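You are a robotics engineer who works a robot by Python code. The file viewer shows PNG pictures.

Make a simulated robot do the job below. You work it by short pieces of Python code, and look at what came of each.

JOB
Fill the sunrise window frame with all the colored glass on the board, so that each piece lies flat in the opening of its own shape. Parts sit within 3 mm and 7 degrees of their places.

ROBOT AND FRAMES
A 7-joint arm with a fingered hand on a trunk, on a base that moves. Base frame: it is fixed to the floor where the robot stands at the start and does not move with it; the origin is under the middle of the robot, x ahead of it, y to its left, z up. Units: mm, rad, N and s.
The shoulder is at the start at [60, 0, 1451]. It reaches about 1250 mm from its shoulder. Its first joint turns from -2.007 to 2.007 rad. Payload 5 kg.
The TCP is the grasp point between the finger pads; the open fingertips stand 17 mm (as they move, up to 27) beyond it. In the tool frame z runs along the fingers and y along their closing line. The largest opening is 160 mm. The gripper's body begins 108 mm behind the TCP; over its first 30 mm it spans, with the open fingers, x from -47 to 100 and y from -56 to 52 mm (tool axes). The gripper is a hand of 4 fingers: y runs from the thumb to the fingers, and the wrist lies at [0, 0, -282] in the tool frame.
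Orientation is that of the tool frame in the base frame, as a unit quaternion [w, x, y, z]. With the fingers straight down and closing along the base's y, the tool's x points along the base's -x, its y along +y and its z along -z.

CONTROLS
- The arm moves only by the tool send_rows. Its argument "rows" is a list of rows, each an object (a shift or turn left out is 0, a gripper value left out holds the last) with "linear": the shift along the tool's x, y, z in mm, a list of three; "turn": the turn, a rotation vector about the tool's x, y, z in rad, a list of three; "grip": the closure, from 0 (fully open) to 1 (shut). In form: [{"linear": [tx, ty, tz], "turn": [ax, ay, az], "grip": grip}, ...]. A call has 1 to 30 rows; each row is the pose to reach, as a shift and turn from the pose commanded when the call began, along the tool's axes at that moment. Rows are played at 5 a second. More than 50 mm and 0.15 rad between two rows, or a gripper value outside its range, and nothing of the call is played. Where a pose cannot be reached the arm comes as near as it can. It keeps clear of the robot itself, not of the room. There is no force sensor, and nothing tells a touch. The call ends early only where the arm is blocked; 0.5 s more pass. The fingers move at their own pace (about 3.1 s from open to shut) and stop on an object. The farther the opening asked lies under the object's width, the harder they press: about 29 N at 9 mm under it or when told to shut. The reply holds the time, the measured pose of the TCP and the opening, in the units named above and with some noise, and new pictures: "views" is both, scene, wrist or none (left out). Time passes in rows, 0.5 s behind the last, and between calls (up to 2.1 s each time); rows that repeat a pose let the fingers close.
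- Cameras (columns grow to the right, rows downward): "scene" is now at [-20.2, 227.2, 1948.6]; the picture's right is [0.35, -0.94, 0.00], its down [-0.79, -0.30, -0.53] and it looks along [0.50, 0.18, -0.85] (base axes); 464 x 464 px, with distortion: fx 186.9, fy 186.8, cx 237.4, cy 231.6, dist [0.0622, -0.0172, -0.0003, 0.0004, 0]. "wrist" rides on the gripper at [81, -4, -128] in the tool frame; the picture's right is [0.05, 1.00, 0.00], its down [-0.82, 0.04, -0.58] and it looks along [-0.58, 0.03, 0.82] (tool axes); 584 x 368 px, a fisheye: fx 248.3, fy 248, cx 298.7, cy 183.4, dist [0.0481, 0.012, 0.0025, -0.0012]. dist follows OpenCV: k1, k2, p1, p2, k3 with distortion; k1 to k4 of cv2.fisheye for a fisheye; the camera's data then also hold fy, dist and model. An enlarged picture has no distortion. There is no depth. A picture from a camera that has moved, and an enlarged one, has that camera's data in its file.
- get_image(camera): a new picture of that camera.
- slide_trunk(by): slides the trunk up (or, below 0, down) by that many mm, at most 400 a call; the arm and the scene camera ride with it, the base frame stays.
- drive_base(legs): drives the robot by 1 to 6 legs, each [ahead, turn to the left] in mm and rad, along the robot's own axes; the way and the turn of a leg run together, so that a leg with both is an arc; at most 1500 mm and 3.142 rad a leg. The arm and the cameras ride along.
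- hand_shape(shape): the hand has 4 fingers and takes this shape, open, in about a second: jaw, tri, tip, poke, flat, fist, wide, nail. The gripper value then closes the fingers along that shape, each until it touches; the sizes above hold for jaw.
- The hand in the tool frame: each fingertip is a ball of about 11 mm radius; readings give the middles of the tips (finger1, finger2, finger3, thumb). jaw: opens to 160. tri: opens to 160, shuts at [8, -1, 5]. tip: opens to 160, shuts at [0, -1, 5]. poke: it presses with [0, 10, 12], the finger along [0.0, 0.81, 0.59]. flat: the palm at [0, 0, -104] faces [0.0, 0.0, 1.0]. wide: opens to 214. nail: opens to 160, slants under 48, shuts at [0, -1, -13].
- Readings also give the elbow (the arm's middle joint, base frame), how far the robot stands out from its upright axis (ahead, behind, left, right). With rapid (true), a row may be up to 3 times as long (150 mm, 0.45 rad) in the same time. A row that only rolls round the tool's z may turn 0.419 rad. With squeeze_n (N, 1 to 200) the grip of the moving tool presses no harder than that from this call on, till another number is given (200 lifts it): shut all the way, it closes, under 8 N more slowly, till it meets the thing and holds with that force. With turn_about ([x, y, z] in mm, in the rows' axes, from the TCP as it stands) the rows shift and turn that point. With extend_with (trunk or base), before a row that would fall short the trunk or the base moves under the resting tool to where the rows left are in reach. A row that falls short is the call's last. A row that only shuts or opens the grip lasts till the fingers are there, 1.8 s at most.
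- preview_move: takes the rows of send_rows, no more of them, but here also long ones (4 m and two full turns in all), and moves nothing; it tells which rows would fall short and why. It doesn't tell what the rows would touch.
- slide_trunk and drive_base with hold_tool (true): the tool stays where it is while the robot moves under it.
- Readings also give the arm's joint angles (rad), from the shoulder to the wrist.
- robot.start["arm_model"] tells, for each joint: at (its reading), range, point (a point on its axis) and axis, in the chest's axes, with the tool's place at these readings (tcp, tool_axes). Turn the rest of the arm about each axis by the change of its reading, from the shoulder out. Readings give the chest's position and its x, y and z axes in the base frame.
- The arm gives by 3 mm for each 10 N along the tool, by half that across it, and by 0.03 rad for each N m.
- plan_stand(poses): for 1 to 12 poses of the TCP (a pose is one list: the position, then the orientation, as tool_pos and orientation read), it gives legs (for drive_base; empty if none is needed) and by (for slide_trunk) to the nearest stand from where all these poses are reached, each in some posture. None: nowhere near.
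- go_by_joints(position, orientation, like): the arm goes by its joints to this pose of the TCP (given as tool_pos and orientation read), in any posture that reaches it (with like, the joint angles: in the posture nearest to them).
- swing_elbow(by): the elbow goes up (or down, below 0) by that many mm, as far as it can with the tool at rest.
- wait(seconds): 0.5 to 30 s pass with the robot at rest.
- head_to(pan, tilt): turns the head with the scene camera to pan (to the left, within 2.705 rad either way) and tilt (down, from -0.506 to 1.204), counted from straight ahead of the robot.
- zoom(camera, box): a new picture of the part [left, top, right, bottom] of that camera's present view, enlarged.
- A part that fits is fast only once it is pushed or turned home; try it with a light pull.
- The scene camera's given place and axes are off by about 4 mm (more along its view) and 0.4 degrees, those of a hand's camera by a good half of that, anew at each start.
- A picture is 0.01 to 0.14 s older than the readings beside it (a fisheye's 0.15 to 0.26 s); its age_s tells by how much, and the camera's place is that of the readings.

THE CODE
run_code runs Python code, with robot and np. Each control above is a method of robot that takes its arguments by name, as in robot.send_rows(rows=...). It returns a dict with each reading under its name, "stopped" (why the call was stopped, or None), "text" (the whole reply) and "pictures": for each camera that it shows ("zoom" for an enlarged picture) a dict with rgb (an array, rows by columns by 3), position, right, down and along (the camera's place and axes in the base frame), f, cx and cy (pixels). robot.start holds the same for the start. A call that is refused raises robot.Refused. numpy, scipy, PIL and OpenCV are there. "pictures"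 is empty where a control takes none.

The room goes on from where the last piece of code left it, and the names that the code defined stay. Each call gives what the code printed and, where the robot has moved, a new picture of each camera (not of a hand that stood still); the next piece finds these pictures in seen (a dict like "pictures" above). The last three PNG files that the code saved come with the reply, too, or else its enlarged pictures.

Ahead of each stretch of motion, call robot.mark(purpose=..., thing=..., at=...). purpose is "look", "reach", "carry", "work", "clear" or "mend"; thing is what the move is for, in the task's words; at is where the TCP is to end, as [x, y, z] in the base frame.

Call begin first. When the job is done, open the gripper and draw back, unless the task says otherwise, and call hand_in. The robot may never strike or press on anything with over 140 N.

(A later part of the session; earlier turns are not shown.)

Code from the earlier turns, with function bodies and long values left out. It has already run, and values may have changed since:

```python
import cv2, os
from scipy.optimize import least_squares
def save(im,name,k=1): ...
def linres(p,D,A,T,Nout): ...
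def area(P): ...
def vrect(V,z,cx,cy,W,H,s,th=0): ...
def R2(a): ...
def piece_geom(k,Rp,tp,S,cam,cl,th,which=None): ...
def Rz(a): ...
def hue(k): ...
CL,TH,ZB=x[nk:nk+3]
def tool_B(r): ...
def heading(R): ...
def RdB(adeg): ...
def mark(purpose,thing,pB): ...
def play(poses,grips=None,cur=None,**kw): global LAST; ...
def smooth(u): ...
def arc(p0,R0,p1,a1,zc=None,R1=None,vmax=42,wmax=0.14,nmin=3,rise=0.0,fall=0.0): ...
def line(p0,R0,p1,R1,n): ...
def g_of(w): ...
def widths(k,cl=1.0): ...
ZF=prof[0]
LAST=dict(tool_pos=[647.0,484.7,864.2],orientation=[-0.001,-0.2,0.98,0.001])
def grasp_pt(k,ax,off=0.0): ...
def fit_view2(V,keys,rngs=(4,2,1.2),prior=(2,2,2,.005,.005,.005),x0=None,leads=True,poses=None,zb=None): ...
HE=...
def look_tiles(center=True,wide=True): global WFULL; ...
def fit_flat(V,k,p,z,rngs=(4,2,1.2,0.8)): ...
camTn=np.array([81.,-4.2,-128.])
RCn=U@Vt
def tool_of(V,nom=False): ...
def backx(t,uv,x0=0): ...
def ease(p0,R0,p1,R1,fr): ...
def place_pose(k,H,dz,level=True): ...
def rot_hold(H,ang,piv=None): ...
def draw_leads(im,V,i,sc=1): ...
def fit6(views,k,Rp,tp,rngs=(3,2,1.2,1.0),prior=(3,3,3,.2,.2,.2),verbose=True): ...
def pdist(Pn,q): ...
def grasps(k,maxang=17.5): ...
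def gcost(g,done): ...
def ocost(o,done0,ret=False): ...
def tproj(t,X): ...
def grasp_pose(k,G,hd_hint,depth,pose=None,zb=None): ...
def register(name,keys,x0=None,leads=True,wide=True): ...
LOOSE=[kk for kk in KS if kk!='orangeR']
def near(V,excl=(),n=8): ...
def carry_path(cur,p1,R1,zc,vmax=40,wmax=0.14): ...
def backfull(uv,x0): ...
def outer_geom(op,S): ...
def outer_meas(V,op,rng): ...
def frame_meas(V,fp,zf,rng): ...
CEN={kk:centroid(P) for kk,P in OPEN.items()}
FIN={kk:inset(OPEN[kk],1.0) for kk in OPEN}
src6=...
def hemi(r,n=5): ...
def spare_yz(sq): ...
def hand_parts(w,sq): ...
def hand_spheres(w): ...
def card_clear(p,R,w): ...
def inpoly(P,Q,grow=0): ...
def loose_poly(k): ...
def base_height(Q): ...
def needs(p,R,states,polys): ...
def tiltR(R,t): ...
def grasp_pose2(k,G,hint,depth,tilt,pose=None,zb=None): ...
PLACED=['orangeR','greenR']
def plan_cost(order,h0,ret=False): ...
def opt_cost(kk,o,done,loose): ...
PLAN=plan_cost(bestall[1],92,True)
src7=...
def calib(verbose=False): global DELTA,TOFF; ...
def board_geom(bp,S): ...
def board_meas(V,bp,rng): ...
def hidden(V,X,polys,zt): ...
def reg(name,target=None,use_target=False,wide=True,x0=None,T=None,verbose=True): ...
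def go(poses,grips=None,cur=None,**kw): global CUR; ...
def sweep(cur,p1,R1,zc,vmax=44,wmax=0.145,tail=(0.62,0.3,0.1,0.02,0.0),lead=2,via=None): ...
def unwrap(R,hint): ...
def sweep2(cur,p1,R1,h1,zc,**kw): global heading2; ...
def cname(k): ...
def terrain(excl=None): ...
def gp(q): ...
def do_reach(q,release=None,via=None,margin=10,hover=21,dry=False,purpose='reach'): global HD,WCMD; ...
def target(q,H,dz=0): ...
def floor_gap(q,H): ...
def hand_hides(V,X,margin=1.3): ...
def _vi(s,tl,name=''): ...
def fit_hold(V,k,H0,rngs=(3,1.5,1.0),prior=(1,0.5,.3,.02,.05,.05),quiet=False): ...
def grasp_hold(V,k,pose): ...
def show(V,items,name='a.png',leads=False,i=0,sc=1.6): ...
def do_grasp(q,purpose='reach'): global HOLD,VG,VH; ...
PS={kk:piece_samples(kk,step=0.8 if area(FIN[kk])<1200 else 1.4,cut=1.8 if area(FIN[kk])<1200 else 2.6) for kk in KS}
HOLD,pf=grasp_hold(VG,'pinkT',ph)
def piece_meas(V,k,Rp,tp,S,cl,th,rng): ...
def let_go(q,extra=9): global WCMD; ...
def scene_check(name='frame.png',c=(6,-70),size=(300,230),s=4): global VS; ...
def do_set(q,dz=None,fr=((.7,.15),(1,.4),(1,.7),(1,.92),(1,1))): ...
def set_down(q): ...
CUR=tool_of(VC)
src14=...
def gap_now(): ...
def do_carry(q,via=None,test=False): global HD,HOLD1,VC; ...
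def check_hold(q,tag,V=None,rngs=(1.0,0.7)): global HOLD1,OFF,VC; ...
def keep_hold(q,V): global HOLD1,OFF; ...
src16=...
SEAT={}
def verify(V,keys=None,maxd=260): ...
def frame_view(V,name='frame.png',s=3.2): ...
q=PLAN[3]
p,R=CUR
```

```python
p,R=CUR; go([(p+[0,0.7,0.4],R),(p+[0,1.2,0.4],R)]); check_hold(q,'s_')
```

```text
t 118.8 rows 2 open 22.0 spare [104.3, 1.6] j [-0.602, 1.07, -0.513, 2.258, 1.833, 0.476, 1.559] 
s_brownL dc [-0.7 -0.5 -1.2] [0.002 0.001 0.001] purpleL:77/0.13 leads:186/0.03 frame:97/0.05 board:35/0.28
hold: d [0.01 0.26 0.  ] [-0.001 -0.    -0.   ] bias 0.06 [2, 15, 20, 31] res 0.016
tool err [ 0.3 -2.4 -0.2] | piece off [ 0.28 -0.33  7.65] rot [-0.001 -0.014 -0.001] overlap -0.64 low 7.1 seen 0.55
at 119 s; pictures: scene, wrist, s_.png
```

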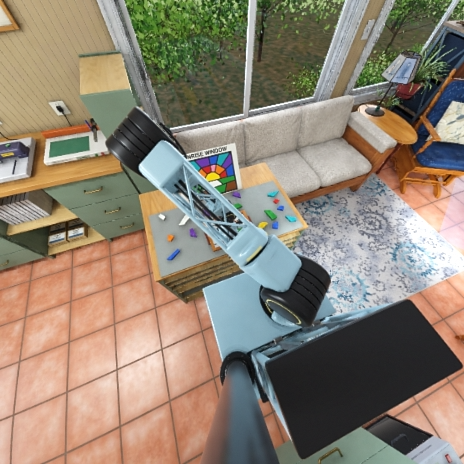

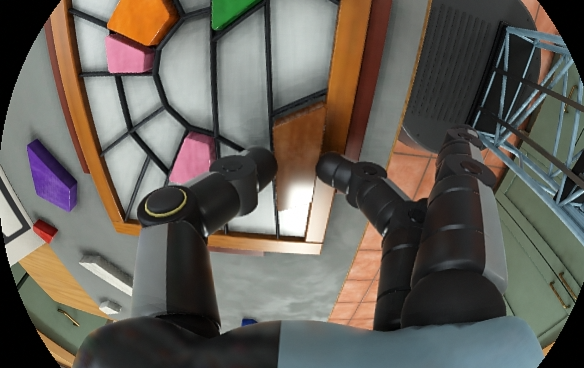

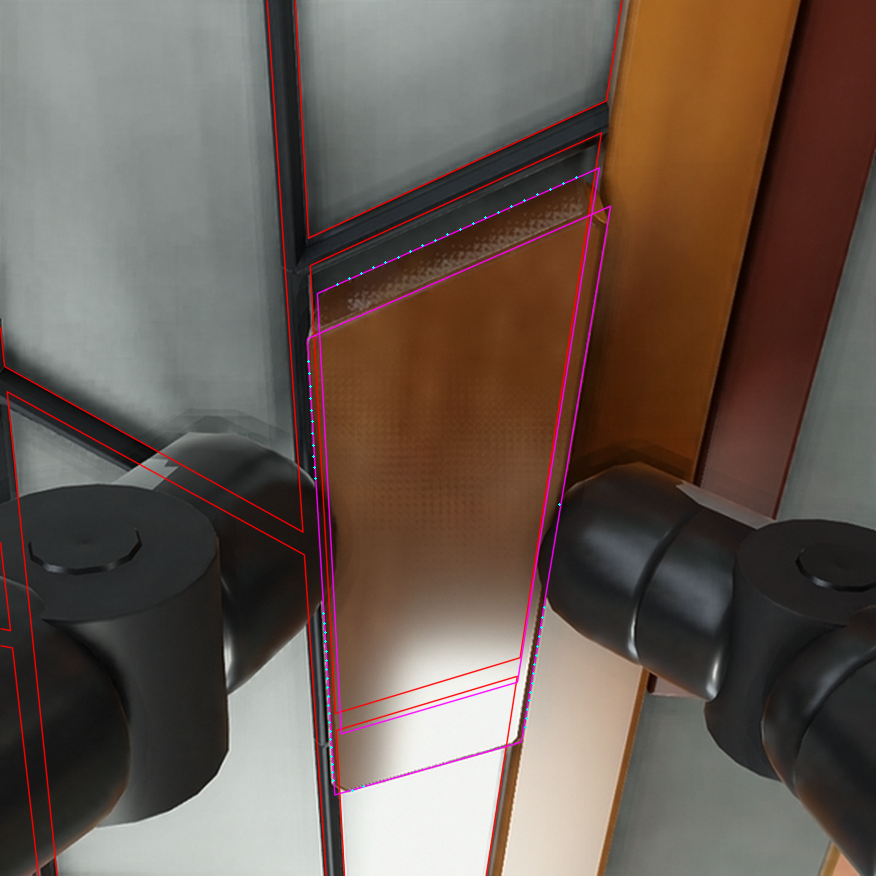

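```python
exec(src6[src6.index('def hand_parts'):src6.index('def hand_spheres')].replace("c[1]+s*y,19.3]","c[1]+s*y,20.0 if s>0 else 19.5]"))
DEPTH=9.7
let_go(q); q=PLAN[4]; q['sq']=5; print(q); do_reach(q); do_grasp(q); do_carry(q); verify(VC); frame_view(VC)
```

```text
t 120.3 rows 1 open 30.8 spare [123.8, -14.0] j [-0.602, 1.07, -0.513, 2.258, 1.831, 0.476, 1.559] 
{'k': 'greenB', 'gi': 0, 'hk': -86.44324949915267, 'hp': 92.56418130978257, 'sq': 5, 'drop': 5.3, 'c': np.float64(0.2), 'cc': 80}
reach greenB rows 14 hd -86 w 44.3 card 79.1 {'base': -0.1}
t 123.7 rows 14 open 43.9 spare [125.5, -15.3] j [-0.37, 1.243, -0.702, 1.676, 1.175, 0.745, 2.094] 
h_greenB dc [-1.  -0.3 -0.2] [ 0.001 -0.001 -0.001] purpleL:140/0.17 sun:26/0.29 purpleT:107/0.07 leads:210/0.09 frame:15/0.03
piece moved [0.1 0.1] 0.1 seen 1.0 res 0.08
hover err [ 1.3 -1.8 -0.3]
t 126.3 rows 6 open 29.9 spare [110.7, -4.8] j [-0.351, 1.271, -0.677, 1.653, 1.194, 0.728, 2.084] 
g_greenB dc [-0.4  1.4  0.5] [0.001 0.002 0.003] purpleL:140/0.11 purpleT:107/0.05 leads:119/0.13 frame:13/0.07
hold: d [-0.01 -1.46 -0.  ] [-0.001 -0.001 -0.001] bias 0.08 [21, 18, 21, 42] res 0.025
grasp err [ 1.   0.8 -0.1] depth 9.8 gap 30.1 of 34.3 piece moved [-0.1  1.4] 0.1 seen 0.77 res 0.02
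carry greenB rows 31 card 83.1 {'base': 5.8, 'orangeR': 5.9}
t 132.6 rows 30 open 30.0 spare [100.0, 2.3] j [0.099, 0.951, 0.045, 2.251, 0.258, -0.052, -0.382] 
t 132.9 rows 1 open 30.0 spare [100.0, 2.3] j [0.099, 0.951, 0.045, 2.253, 0.258, -0.052, -0.382] 
c_greenB dc [-0.5 -1.8 -0.4] [-0.001 -0.     0.   ] greenL:102/0.08 sun:107/0.12 blueR:72/0.09 leads:192/0.06 frame:86/0.07 board:35/0.20
hold: d [ 0.23 -0.2  -0.01] [0.001 0.003 0.009] bias -0.04 [19, 19, 25, 44] res 0.041
tool err [-2.5 -1.5  1.2] | piece off [-2.86 -1.95 11.69] rot [-0.025  0.008 -0.017] overlap 2.5 low 10.9 seen 0.81
seated: greenR(0.5,-0.7,0.1|0.04,43) pinkT(1.7,-0.8,3.8|0.27,39) pinkL(0.4,0.0,0.4|0.06,104) brownR(-0.0,0.4,-1.9|0.13,22) brownL(-0.5,0.2,0.1|0.04,66)
at 133 s; pictures: scene, wrist, grasp.png, c_.png, frame.png
```

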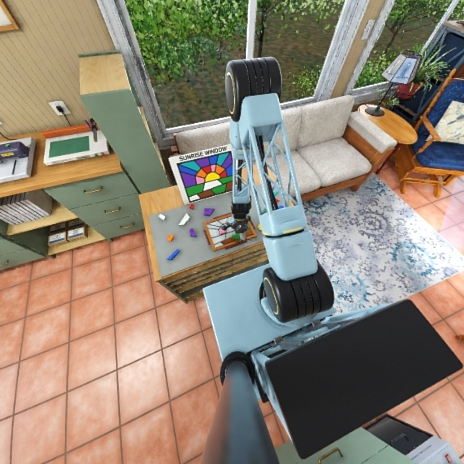

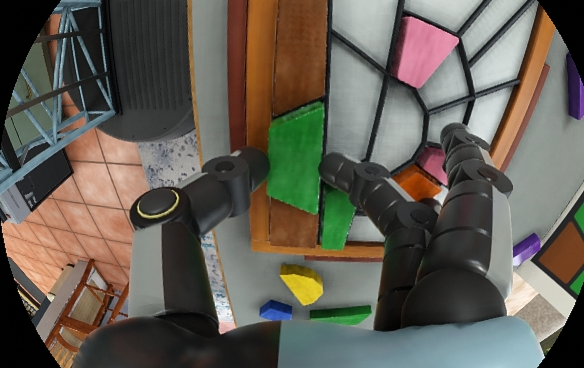

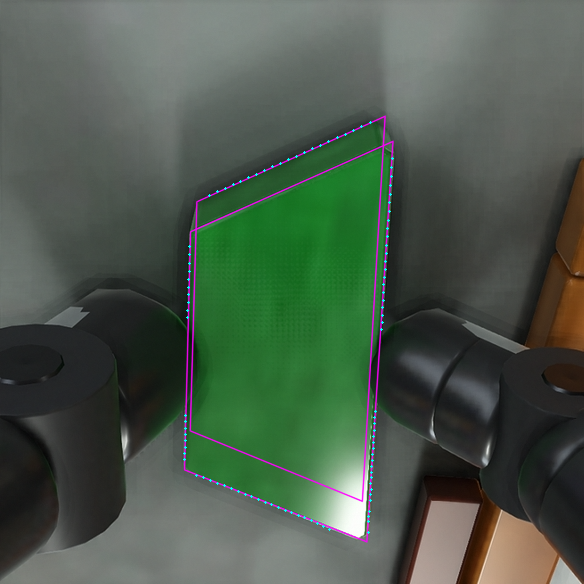

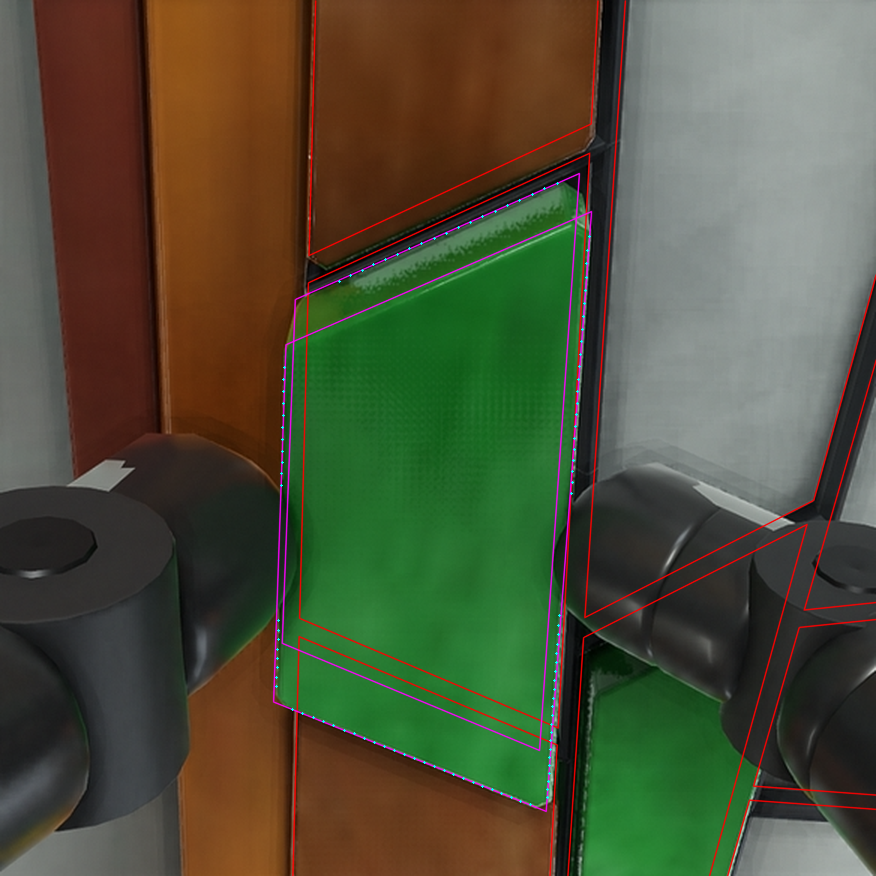

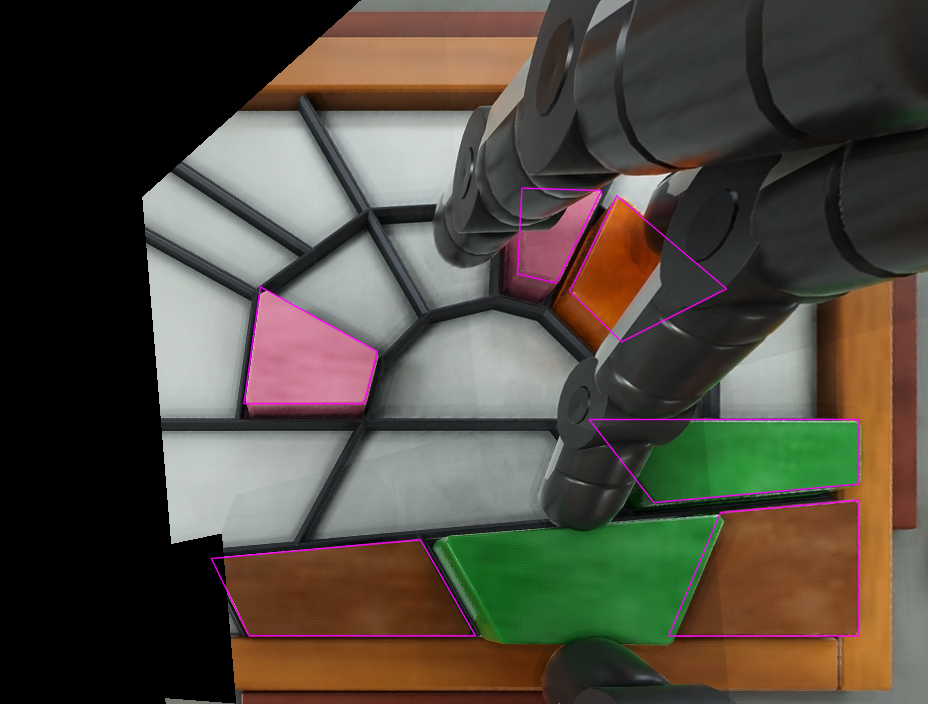

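```python
src17=r'''
C0=np.array([0,0,810.])
def calib(verbose=False):
    global DELTA,TOFF,LINM
    A=[];b=[]
    for (p,R),pc,Rc,pn,Rn in HE[2:]:
        Rv=Rc.T@RCn; pv=pc-Rv@camTn; Rn_=Rn.T@RCn; pn_=pn-Rn_@camTn; pm=(p+pn_)/2; d=(pv-C0)/100
        A.append(np.c_[R[:,:2],np.eye(3),[[d[0],-d[1],0,0],[d[1],d[0],0,0],[0,0,d[0],d[1]]]]); b.append(pv-pm)
    A=np.vstack(A); b=np.concatenate(b); s=least_squares(lambda x:A@x-b,np.zeros(9),loss='soft_l1').x
    DELTA=np.r_[s[:2],0]; TOFF=s[2:5]; LINM=np.array([[s[5],-s[6],0],[s[6],s[5],0],[s[7],s[8],0]])/100
    if verbose: print('calib',np.round(s,2),'rms',np.round((A@s-b).reshape(-1,3).std(0),2),len(HE))
def go(poses,grips=None,cur=None,**kw):
    """poses and cur in the camera-derived tool frame, in map coordinates"""
    global CUR
    tr=lambda q:(np.array(q[0])-q[1]@DELTA-LINM@(np.array(q[0])-C0),q[1])
    cur=CUR if cur is None else cur
    import io,contextlib
    with contextlib.redirect_stdout(io.StringIO()): r=play([tr(q) for q in poses],grips,cur=tr(cur),**kw)
    CUR=poses[-1]
    print('t',r['t'],'rows',len(poses),'open',r['opening'],'spare',r['fingertips'][0][1:],'j',np.round(r['joint angles'],2).tolist(),('STOPPED '+str(r['stopped'])) if r['stopped'] else '')
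    if r['stopped'] or 'short' in r['text']: print(r['text']); raise AssertionError('move fell short')
    return r
'''
exec(src17); calib(True)
exec(src7[src7.index('def reg('):src7.index('def go(')].replace("board_geom(BP,BS[idx])),0.3)","board_geom(BP,BS[idx])),0.7)").replace("if q[2]>0.55 and q[1]>25","if q[2]>0.55 and q[1]>25 and q[0]!='board'").replace("Rn@DELTA+TOFF","Rn@DELTA+TOFF+LINM@(V.p0-C0)"))
print(floor_gap(q,HOLD1))
do_set(q,6.9,fr=((.6,.1),(.95,.45),(1,.85),(1,1)))
```

```text
calib [ 2.06  1.49  1.3   2.39 -1.18  0.57  0.09  0.08 -0.02] rms [0.62 0.65 0.52] 43
(5.910008122969089, {'base': 5.782239125483557, 'orangeR': 5.910008122969089})
set greenB dz 6.9
t 134.0 rows 4 open 30.0 spare [100.0, 2.3] j [0.1, 0.96, 0.04, 2.25, 0.24, -0.08, -0.39] 
s_greenB dc [ 2.  -0.  -0.4] [ 0.001 -0.002 -0.001] greenL:97/0.10 sun:107/0.11 blueR:74/0.11 leads:185/0.06 frame:84/0.07 board:33/0.19
hold: d [-0.07  0.02 -0.01] [-0.     0.002 -0.   ] bias -0.07 [21, 19, 25, 44] res 0.052
tool err [0.5 0.7 0.9] | piece off [0.6  0.84 7.8 ] rot [-0.012  0.002  0.003] overlap -0.08 low 7.5 seen 0.83
at 134 s; pictures: scene, wrist, s_.png
```

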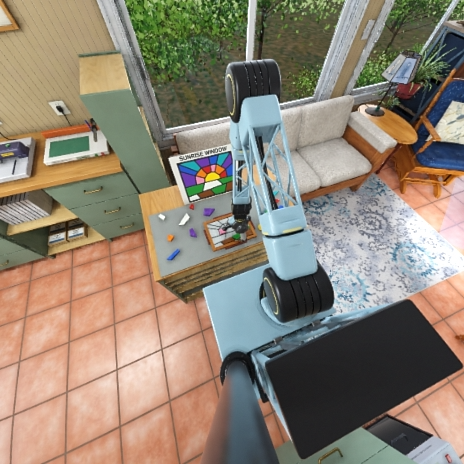

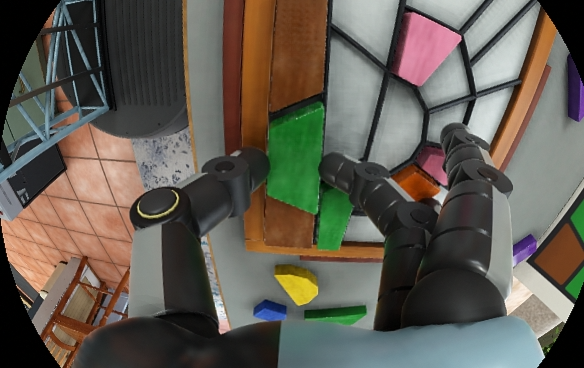

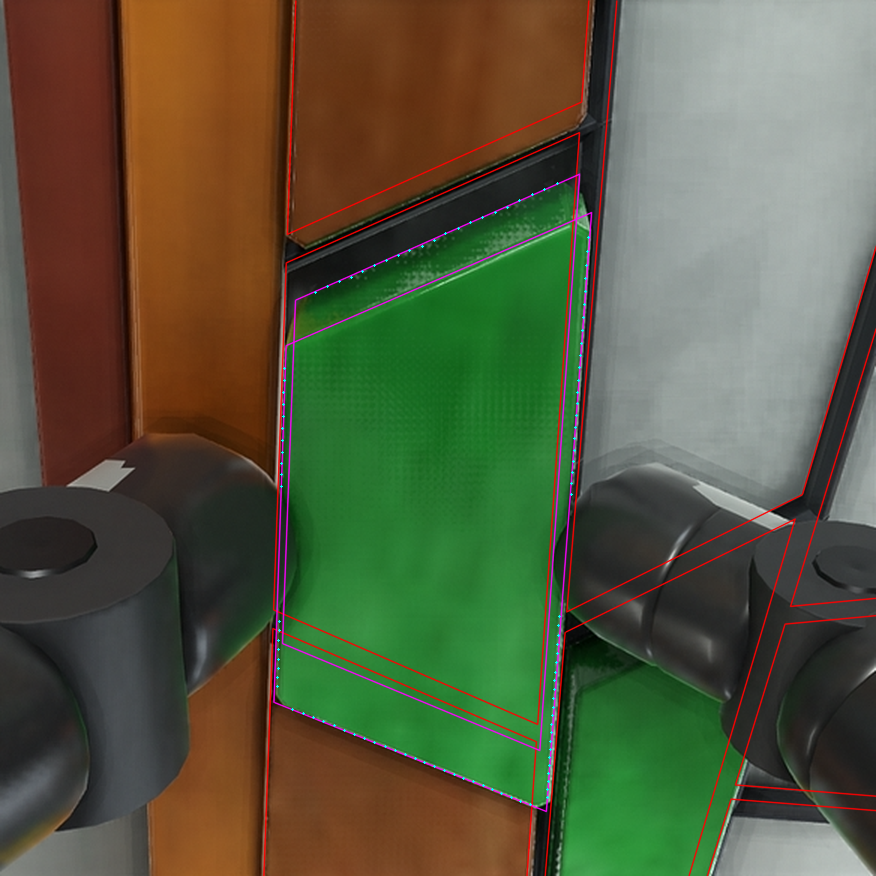

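```python
do_set(q,6.2,fr=((.8,.5),(1,1))); print(LAST['fingertips'])
```

```text
set greenB dz 6.2
t 134.5 rows 2 open 30.0 spare [100.0, 2.3] j [0.1, 0.96, 0.04, 2.25, 0.24, -0.08, -0.39] 
s_greenB dc [0.9 0.5 0.2] [ 0.    -0.001  0.   ] greenL:93/0.09 sun:107/0.12 blueR:69/0.10 leads:172/0.06 frame:83/0.09 board:33/0.21
hold: d [-0.17  0.17 -0.02] [-0.001  0.004 -0.   ] bias -0.08 [0, 20, 25, 45] res 0.045
tool err [ 0.6 -0.   0.6] | piece off [0.8  0.28 6.79] rot [-0.011  0.006  0.004] overlap -0.35 low 6.3 seen 0.68
[[30.0, 100.0, 2.3], [0.8, 24.5, 6.4], [-29.6, 101.3, 1.9], [0.2, -29.2, 3.4]]
at 135 s; pictures: scene, wrist, s_.png
```

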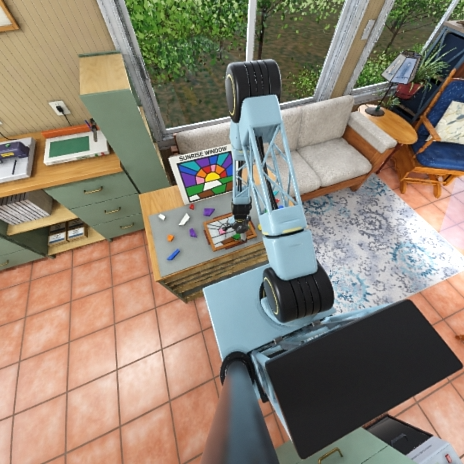

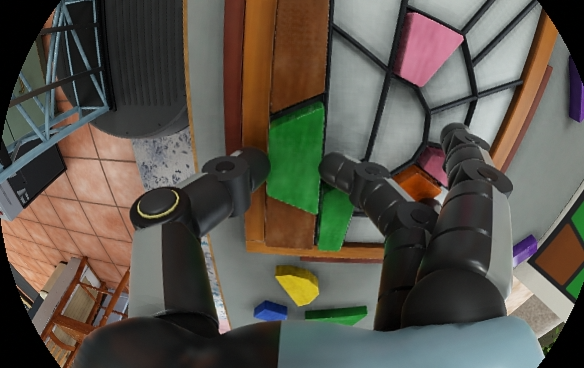

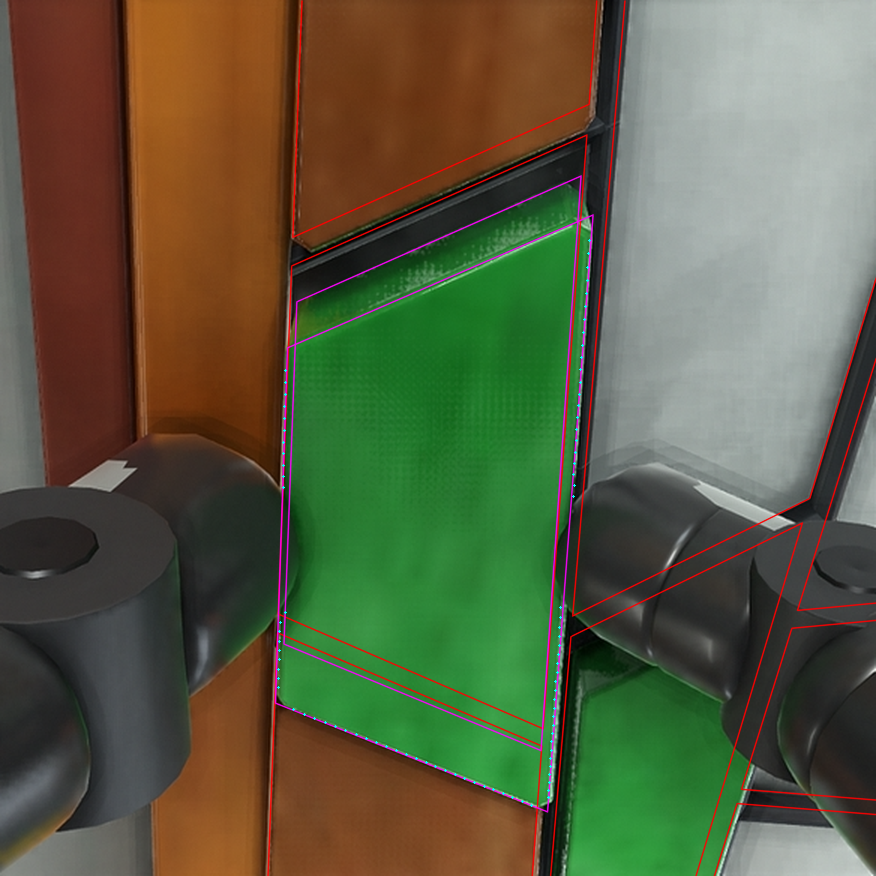

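```python
exec(src6[src6.index('def hand_parts'):src6.index('def hand_spheres')].replace("c[1]+s*y,19.3]","c[1]+s*y,20.0 if s>0 else 20.6]"))
exec(src14.replace("max(10.5,d+4.0)","max(11.5,d+4.0)").replace("for i in range(0,len(path),30): go(path[i:i+30],cur=cur if i==0 else None)","nn=len(path) if len(path)<=30 else len(path)-6\n    go(path[:nn],cur=cur)\n    if path[nn:]: go(path[nn:])"))
let_go(q); q=PLAN[5]; print(q); do_reach(q); do_grasp(q); do_carry(q); verify(VC); frame_view(VC)
```

```text
t 136.2 rows 1 open 39.3 spare [100.0, 2.3] j [0.11, 0.96, 0.05, 2.25, 0.24, -0.08, -0.39] 
{'k': 'orangeL', 'gi': 1, 'hk': 57.30070852295228, 'hp': 130.46470997874894, 'sq': 4, 'drop': 2.7, 'c': np.float64(0.08), 'cc': 132}
reach orangeL rows 17 hd 57 w 46.5 card 132.3 {'base': 1.0}
t 139.9 rows 17 open 45.4 spare [122.4, -12.4] j [-0.85, 1.09, -0.38, 1.68, 0.74, 0.49, 0.55] 
h_orangeL dc [-0.4 -1.5 -0.7] [ 0.003 -0.003  0.003] redR:38/0.08 purpleR:110/0.04 blueL:26/0.20 board:40/0.56
piece moved [ 0.  -0.4] 0.0 seen 1.0 res 0.02
hover err [-1.7 -0.8  0.5]
t 142.5 rows 6 open 33.9 spare [112.9, -5.5] j [-0.82, 1.13, -0.35, 1.66, 0.76, 0.47, 0.53] 
g_orangeL dc [ 1.1 -1.4  0.5] [ 0.002 -0.002  0.005] redR:41/0.15 purpleR:110/0.04 blueL:25/0.13 board:27/0.52
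hold: d [ 0.06  0.93 -0.  ] [0. 0. 0.] bias 0.02 [47, 0, 38, 33] res 0.015
grasp err [ 0.9  0.6 -1. ] depth 10.7 gap 32.9 of 36.5 piece moved [0.5 0.8] -0.0 seen 0.8 res 0.02
carry orangeL rows 19 card 125.8 {'base': 5.8}
t 147.1 rows 19 open 33.6 spare [105.8, -0.8] j [-0.06, 0.98, 0.01, 2.04, 0.09, 0.13, -0.74] 
c_orangeL dc [2.1 0.8 1. ] [0.002 0.003 0.004] redR:42/0.06 purpleL:9/0.05 purpleR:36/0.06 sun:97/0.05 leads:217/0.04 frame:169/0.11
hold: d [-0.01  0.25 -0.  ] [-0.002  0.012 -0.005] bias 0.0 [47, 0, 38, 30] res 0.029
tool err [ 0.5 -1.1 -0. ] | piece off [ 0.13 -1.01 11.48] rot [-0.02  -0.     0.003] overlap -0.11 low 11.0 seen 0.78
seated: orangeR(0.6,0.7,0.1|0.02,51) pinkT(1.7,0.4,-0.2|0.06,56) pinkL(0.9,-0.1,0.1|0.02,63) brownL(-1.1,1.3,0.5|0.08,35) greenB(1.7,-0.2,-0.4|0.01,56)
at 147 s; pictures: scene, wrist, grasp.png, c_.png, frame.png
```

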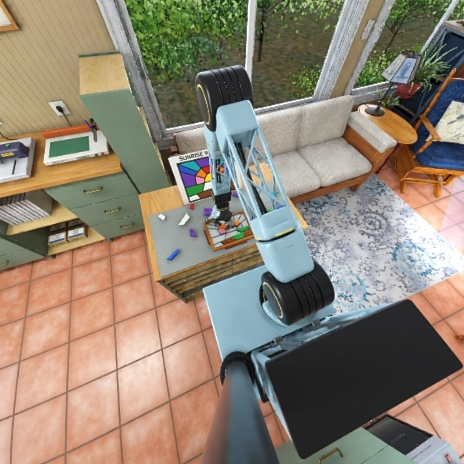

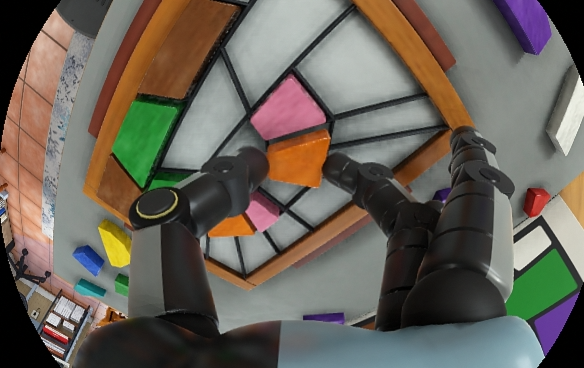

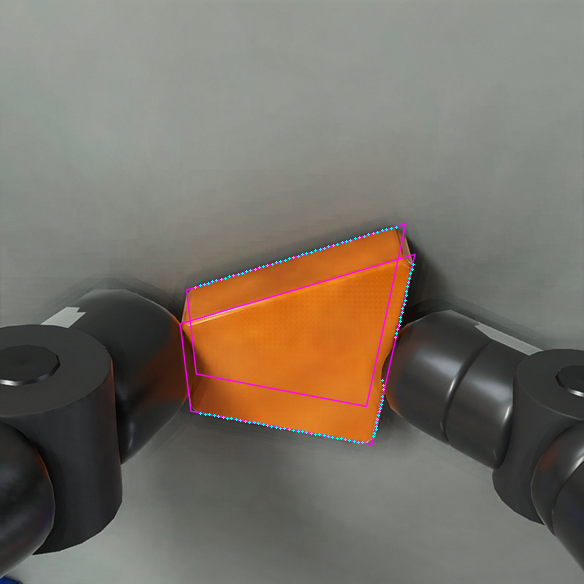

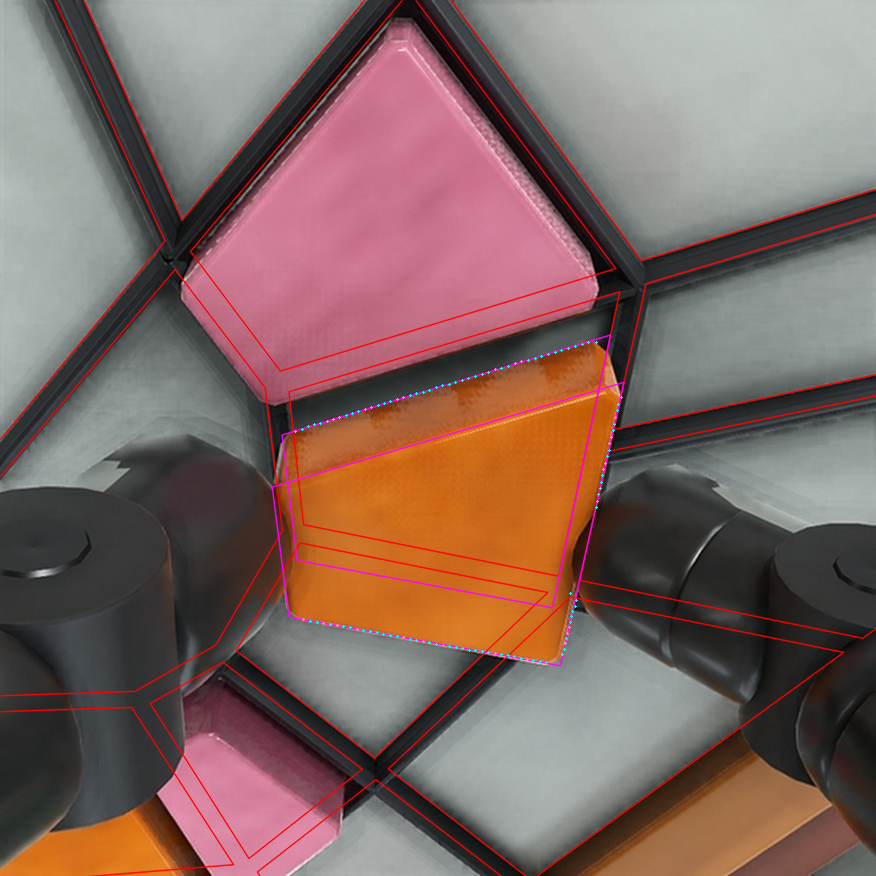

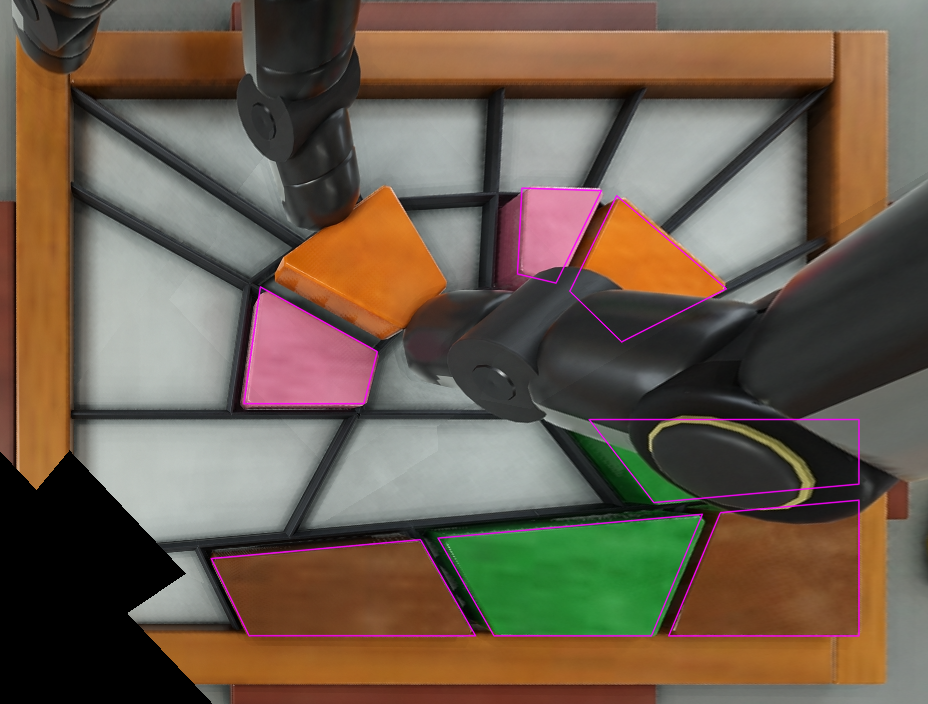

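```python
src18=r'''
def set_down(q):
    d,nd=floor_gap(q,HOLD1); print({a:round(b,1) for a,b in nd.items() if b>0})
    assert np.abs(VC.hold_q[2][3:5]).max()<0.05 and VC.hold_q[1]<0.25 and VC.hold_q[0]>0.3 and not VC.bad,'piece shifted in the hand'
    do_set(q,fr=((.7,.15),(1,.45),(1,.82),(1,.97),(1,1)))
    if VC.over>0.15 and VC.low>3.5:
        print('correcting'); do_set(q,max(q['dz'],OFF[0][2]+0.3) if OFF[0][2]>q['dz']+1 else q['dz'],fr=((.8,.8),(1,1)))
    assert VC.over<0.35 and VC.low<q['dz']+1.8,'check the fit before letting go'
def fetch(i,**kw):
    global q
    q=PLAN[i]; print('=====',q['k'],'sq',q['sq']); do_reach(q,**kw); do_grasp(q); do_carry(q,test=q.get('test',False)); verify(VC); frame_view(VC)
'''
exec(src18)
set_down(q); let_go(q); fetch(6)
```

```text
{'base': 5.8}
set orangeL dz 6.1
t 148.1 rows 5 open 33.6 spare [105.8, -0.8] j [-0.06, 0.99, 0.01, 2.03, 0.09, 0.13, -0.74] 
s_orangeL dc [0.6 0.6 0.7] [ 0.    -0.     0.001] redR:28/0.06 purpleR:24/0.08 sun:100/0.05 leads:215/0.04 frame:163/0.10
hold: d [ 0.01  0.04 -0.  ] [ 0.    -0.    -0.003] bias 0.01 [0, 0, 38, 29] res 0.047
tool err [-0.7 -0.3  0.1] | piece off [-0.69 -0.32  6.19] rot [-0.021 -0.005  0.003] overlap -0.3 low 5.7 seen 0.46
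t 149.4 rows 1 open 42.1 spare [123.3, -12.8] j [-0.06, 0.99, 0.01, 2.03, 0.09, 0.13, -0.74] 
===== blueT sq 4
reach blueT rows 17 hd 131 w 45.5 card 148.2 {'base': 1.0}
t 153.3 rows 17 open 45.3 spare [124.0, -14.8] j [0.67, 1.07, 0.09, 1.7, -0.13, 0.39, -1.23] 
h_blueT dc [0.7 0.7 0.5] [0.001 0.005 0.   ] tealL:73/0.07 redT:50/0.07 greenL:143/0.12 tealR:114/0.07 board:42/0.21
piece moved [-0. -0.] -0.1 seen 1.0 res 0.04
hover err [-0.4 -1.5  0.1]
t 155.9 rows 6 open 27.5 spare [111.4, -4.4] j [0.67, 1.11, 0.09, 1.68, -0.13, 0.36, -1.23] 
g_blueT dc [ 0.6 -0.2 -0.3] [0.001 0.004 0.001] tealL:54/0.08 redT:50/0.04 greenL:137/0.02 tealR:114/0.06 board:39/0.14
hold: d [0.08 0.01 0.  ] [0.    0.001 0.001] bias -0.04 [15, 29, 21, 46] res 0.032
grasp err [1.5 0.9 0.1] depth 9.6 gap 28.0 of 33.0 piece moved [-0.1 -0. ] -0.1 seen 0.74 res 0.03
carry blueT rows 27 card 133.0 {'base': 0.3}
t 162.1 rows 27 open 27.4 spare [105.2, -0.9] j [-0.27, 1.06, -0.37, 1.93, 1.08, 0.38, 0.82] 
c_blueT dc [1.  0.  0.8] [ 0.003  0.001 -0.   ] purpleL:137/0.11 purpleR:103/0.12 blueR:31/0.71 leads:154/0.05 frame:89/0.07
hold: d [ 0.07 -0.    0.  ] [-0.014  0.006 -0.007] bias -0.01 [16, 29, 21, 46] res 0.017
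tool err [-0.8 -0.3 -1.7] | piece off [-0.56 -0.17  9.85] rot [0.014 0.003 0.013] overlap -0.27 low 9.6 seen 0.75
seated: orangeR(0.2,-0.8,0.4|0.02,50) greenR(-0.1,-1.9,-0.6|0.04,45) pinkT(0.8,-1.5,-2.4|0.32,68) pinkL(-0.3,-1.6,0.2|0.02,58) greenB(0.6,-1.1,-0.3|0.11,77) orangeL(-0.0,-0.8,-0.7|0.04,43)
at 162 s; pictures: scene, wrist, grasp.png, c_.png, frame.png
```

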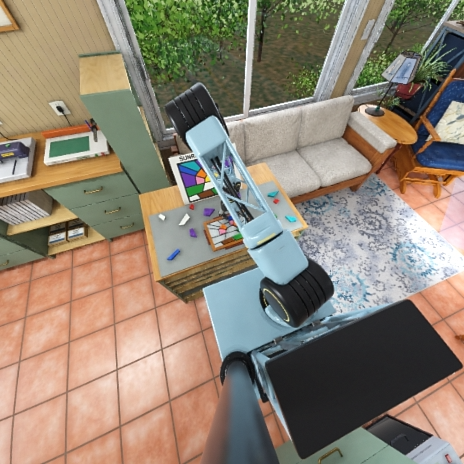

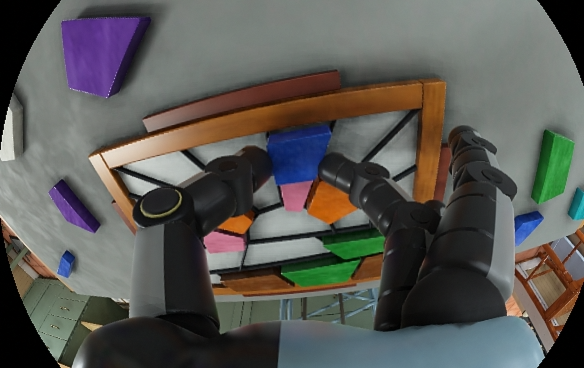

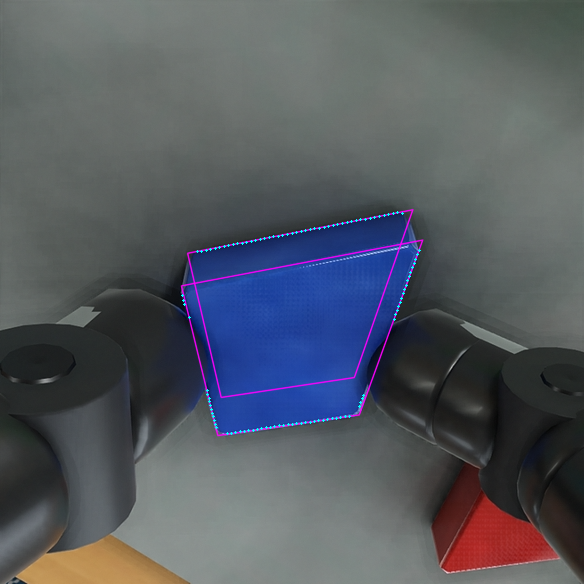

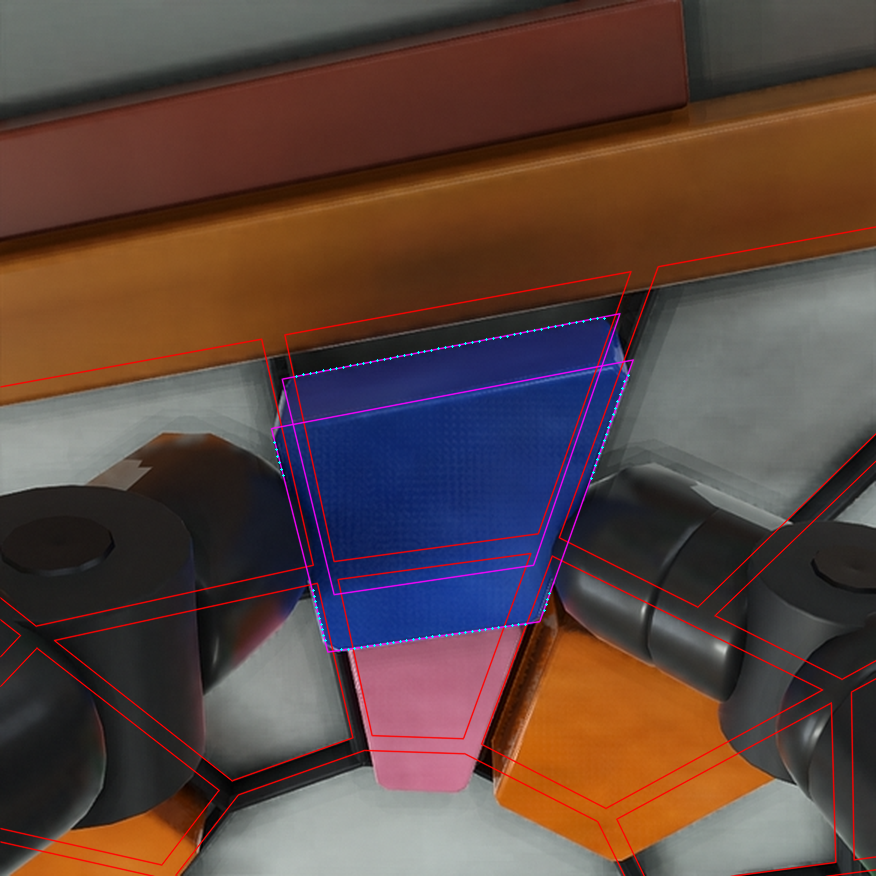

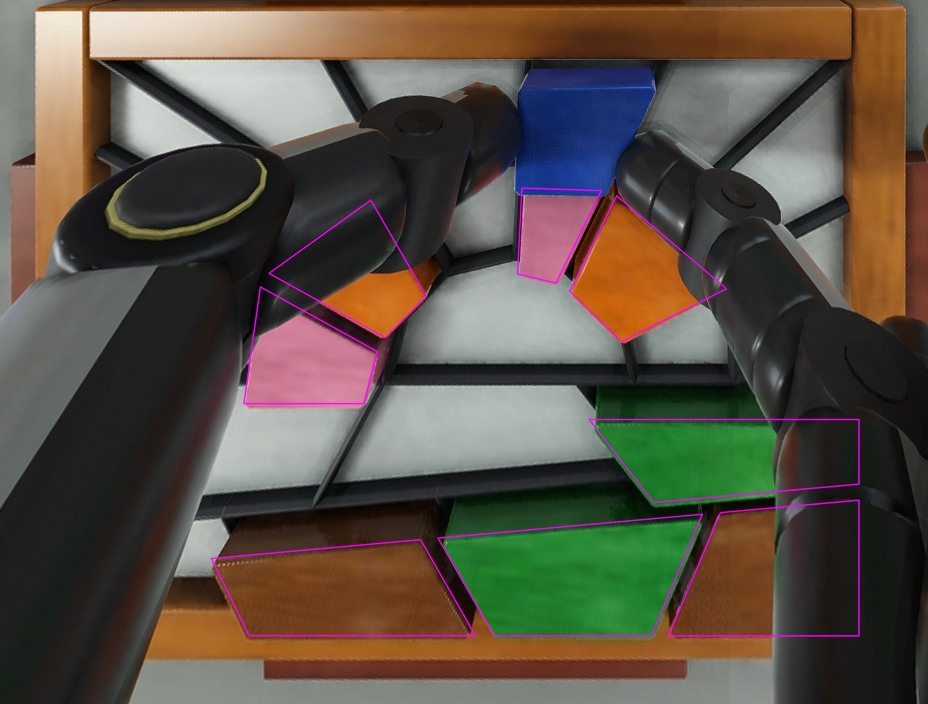

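```python
exec(src7[src7.index('def reg('):src7.index('def go(')].replace("board_geom(BP,BS[idx])),0.3)","board_geom(BP,BS[idx])),0.7)").replace("if q[2]>0.55 and q[1]>25","if q[2]>0.5 and q[0]!='board' and q[1]>(0.55*len(PS[q[0]]) if q[0] in PS else 25)").replace("Rn@DELTA+TOFF","Rn@DELTA+TOFF+LINM@(V.p0-C0)"))
def terrain(excl=None):
    d={k2:(FIN[k2],ZF+TH+0.9) for k2 in PLACED if k2!=excl}; d.update({k2:(loose_poly(k2),ZB+TH+0.5) for k2 in LOOSE if k2!=excl}); return d
VC.bad=[]; set_down(q); let_go(q); fetch(7)
```

```text
{'base': 0.4}
set blueT dz 0.7
t 163.4 rows 5 open 27.1 spare [105.2, -0.9] j [-0.26, 1.07, -0.36, 1.92, 1.09, 0.38, 0.83] 
s_blueT dc [ 0.9 -2.4  0.9] [0.003 0.    0.001] purpleL:125/0.09 purpleR:90/0.25 blueR:30/0.63 leads:141/0.09 frame:86/0.09
hold: d [0.19 0.21 0.03] [ 0.003  0.004 -0.008] bias -0.06 [17, 29, 25, 0] res 0.036
tool err [ 0.5 -0.8  0.7] | piece off [ 0.87 -0.56  1.45] rot [0.02  0.002 0.004] overlap 0.08 low 1.1 seen 0.48
t 164.9 rows 1 open 35.2 spare [123.5, -14.7] j [-0.26, 1.07, -0.36, 1.92, 1.09, 0.38, 0.83] 
===== purpleR sq 5
reach purpleR rows 14 hd 0 w 40.6 card 173.7 {'base': 0.9}
t 168.0 rows 14 open 40.4 spare [122.2, -11.9] j [-0.74, 1.07, -0.42, 1.85, 0.96, 0.45, 1.17] 
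h_purpleR dc [-0.4 -1.6  1.1] [0.001 0.002 0.001] purpleL:58/0.03 leads:142/0.04 frame:11/0.12 board:27/0.07
piece moved [0.2 0.3] -0.1 seen 0.95 res 0.04
hover err [-0.7  0.7 -0.9]
t 170.9 rows 6 open 25.6 spare [110.9, -3.6] j [-0.71, 1.1, -0.39, 1.83, 0.98, 0.42, 1.14] 
g_purpleR dc [ 0.7 -0.7 -0.1] [ 0.003  0.003 -0.001] purpleL:42/0.07 blueL:16/0.07 leads:74/0.07 frame:9/0.49 board:22/0.10
hold: d [-0.18  0.79  0.  ] [ 0.002  0.002 -0.   ] bias 0.03 [37, 11, 9, 27] res 0.046
grasp err [-0.   0.3 -0.7] depth 10.4 gap 25.2 of 28.9 piece moved [ 0.8 -0.2] 0.0 seen 0.76 res 0.05
carry purpleR rows 25 card 122.5 {'base': 7.5}
t 176.0 rows 25 open 25.4 spare [100.9, 2.8] j [0.2, 1.0, 0.04, 1.96, -0.1, 0.19, -0.69] 
c_purpleR dc [2.3 0.  0.9] [-0. -0.  0.] purpleL:25/0.03 redT:25/0.04 greenL:14/0.05 sun:91/0.11 blueR:87/0.14 leads:84/0.03 frame:101/0.07 board:35/0.58
hold: d [ 0.08  0.14 -0.01] [-0.001 -0.002 -0.001] bias -0.02 [36, 9, 17, 27] res 0.024
tool err [ 0.2 -0.6  1.5] | piece off [ 0.08 -0.54 13.  ] rot [-0.015 -0.011 -0.002] overlap -0.46 low 12.7 seen 0.81
seated: orangeR(0.0,0.1,-0.0|0.18,128) greenR(-0.2,-1.1,0.0|0.07,71) pinkT(0.1,0.7,0.7|0.13,54) greenB(0.8,-0.5,-0.4|0.04,31) orangeL(-0.4,0.6,-0.6|0.02,18) blueT(0.3,-0.2,0.0|0.03,80)
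at 176 s; pictures: scene, wrist, grasp.png, c_.png, frame.png
```

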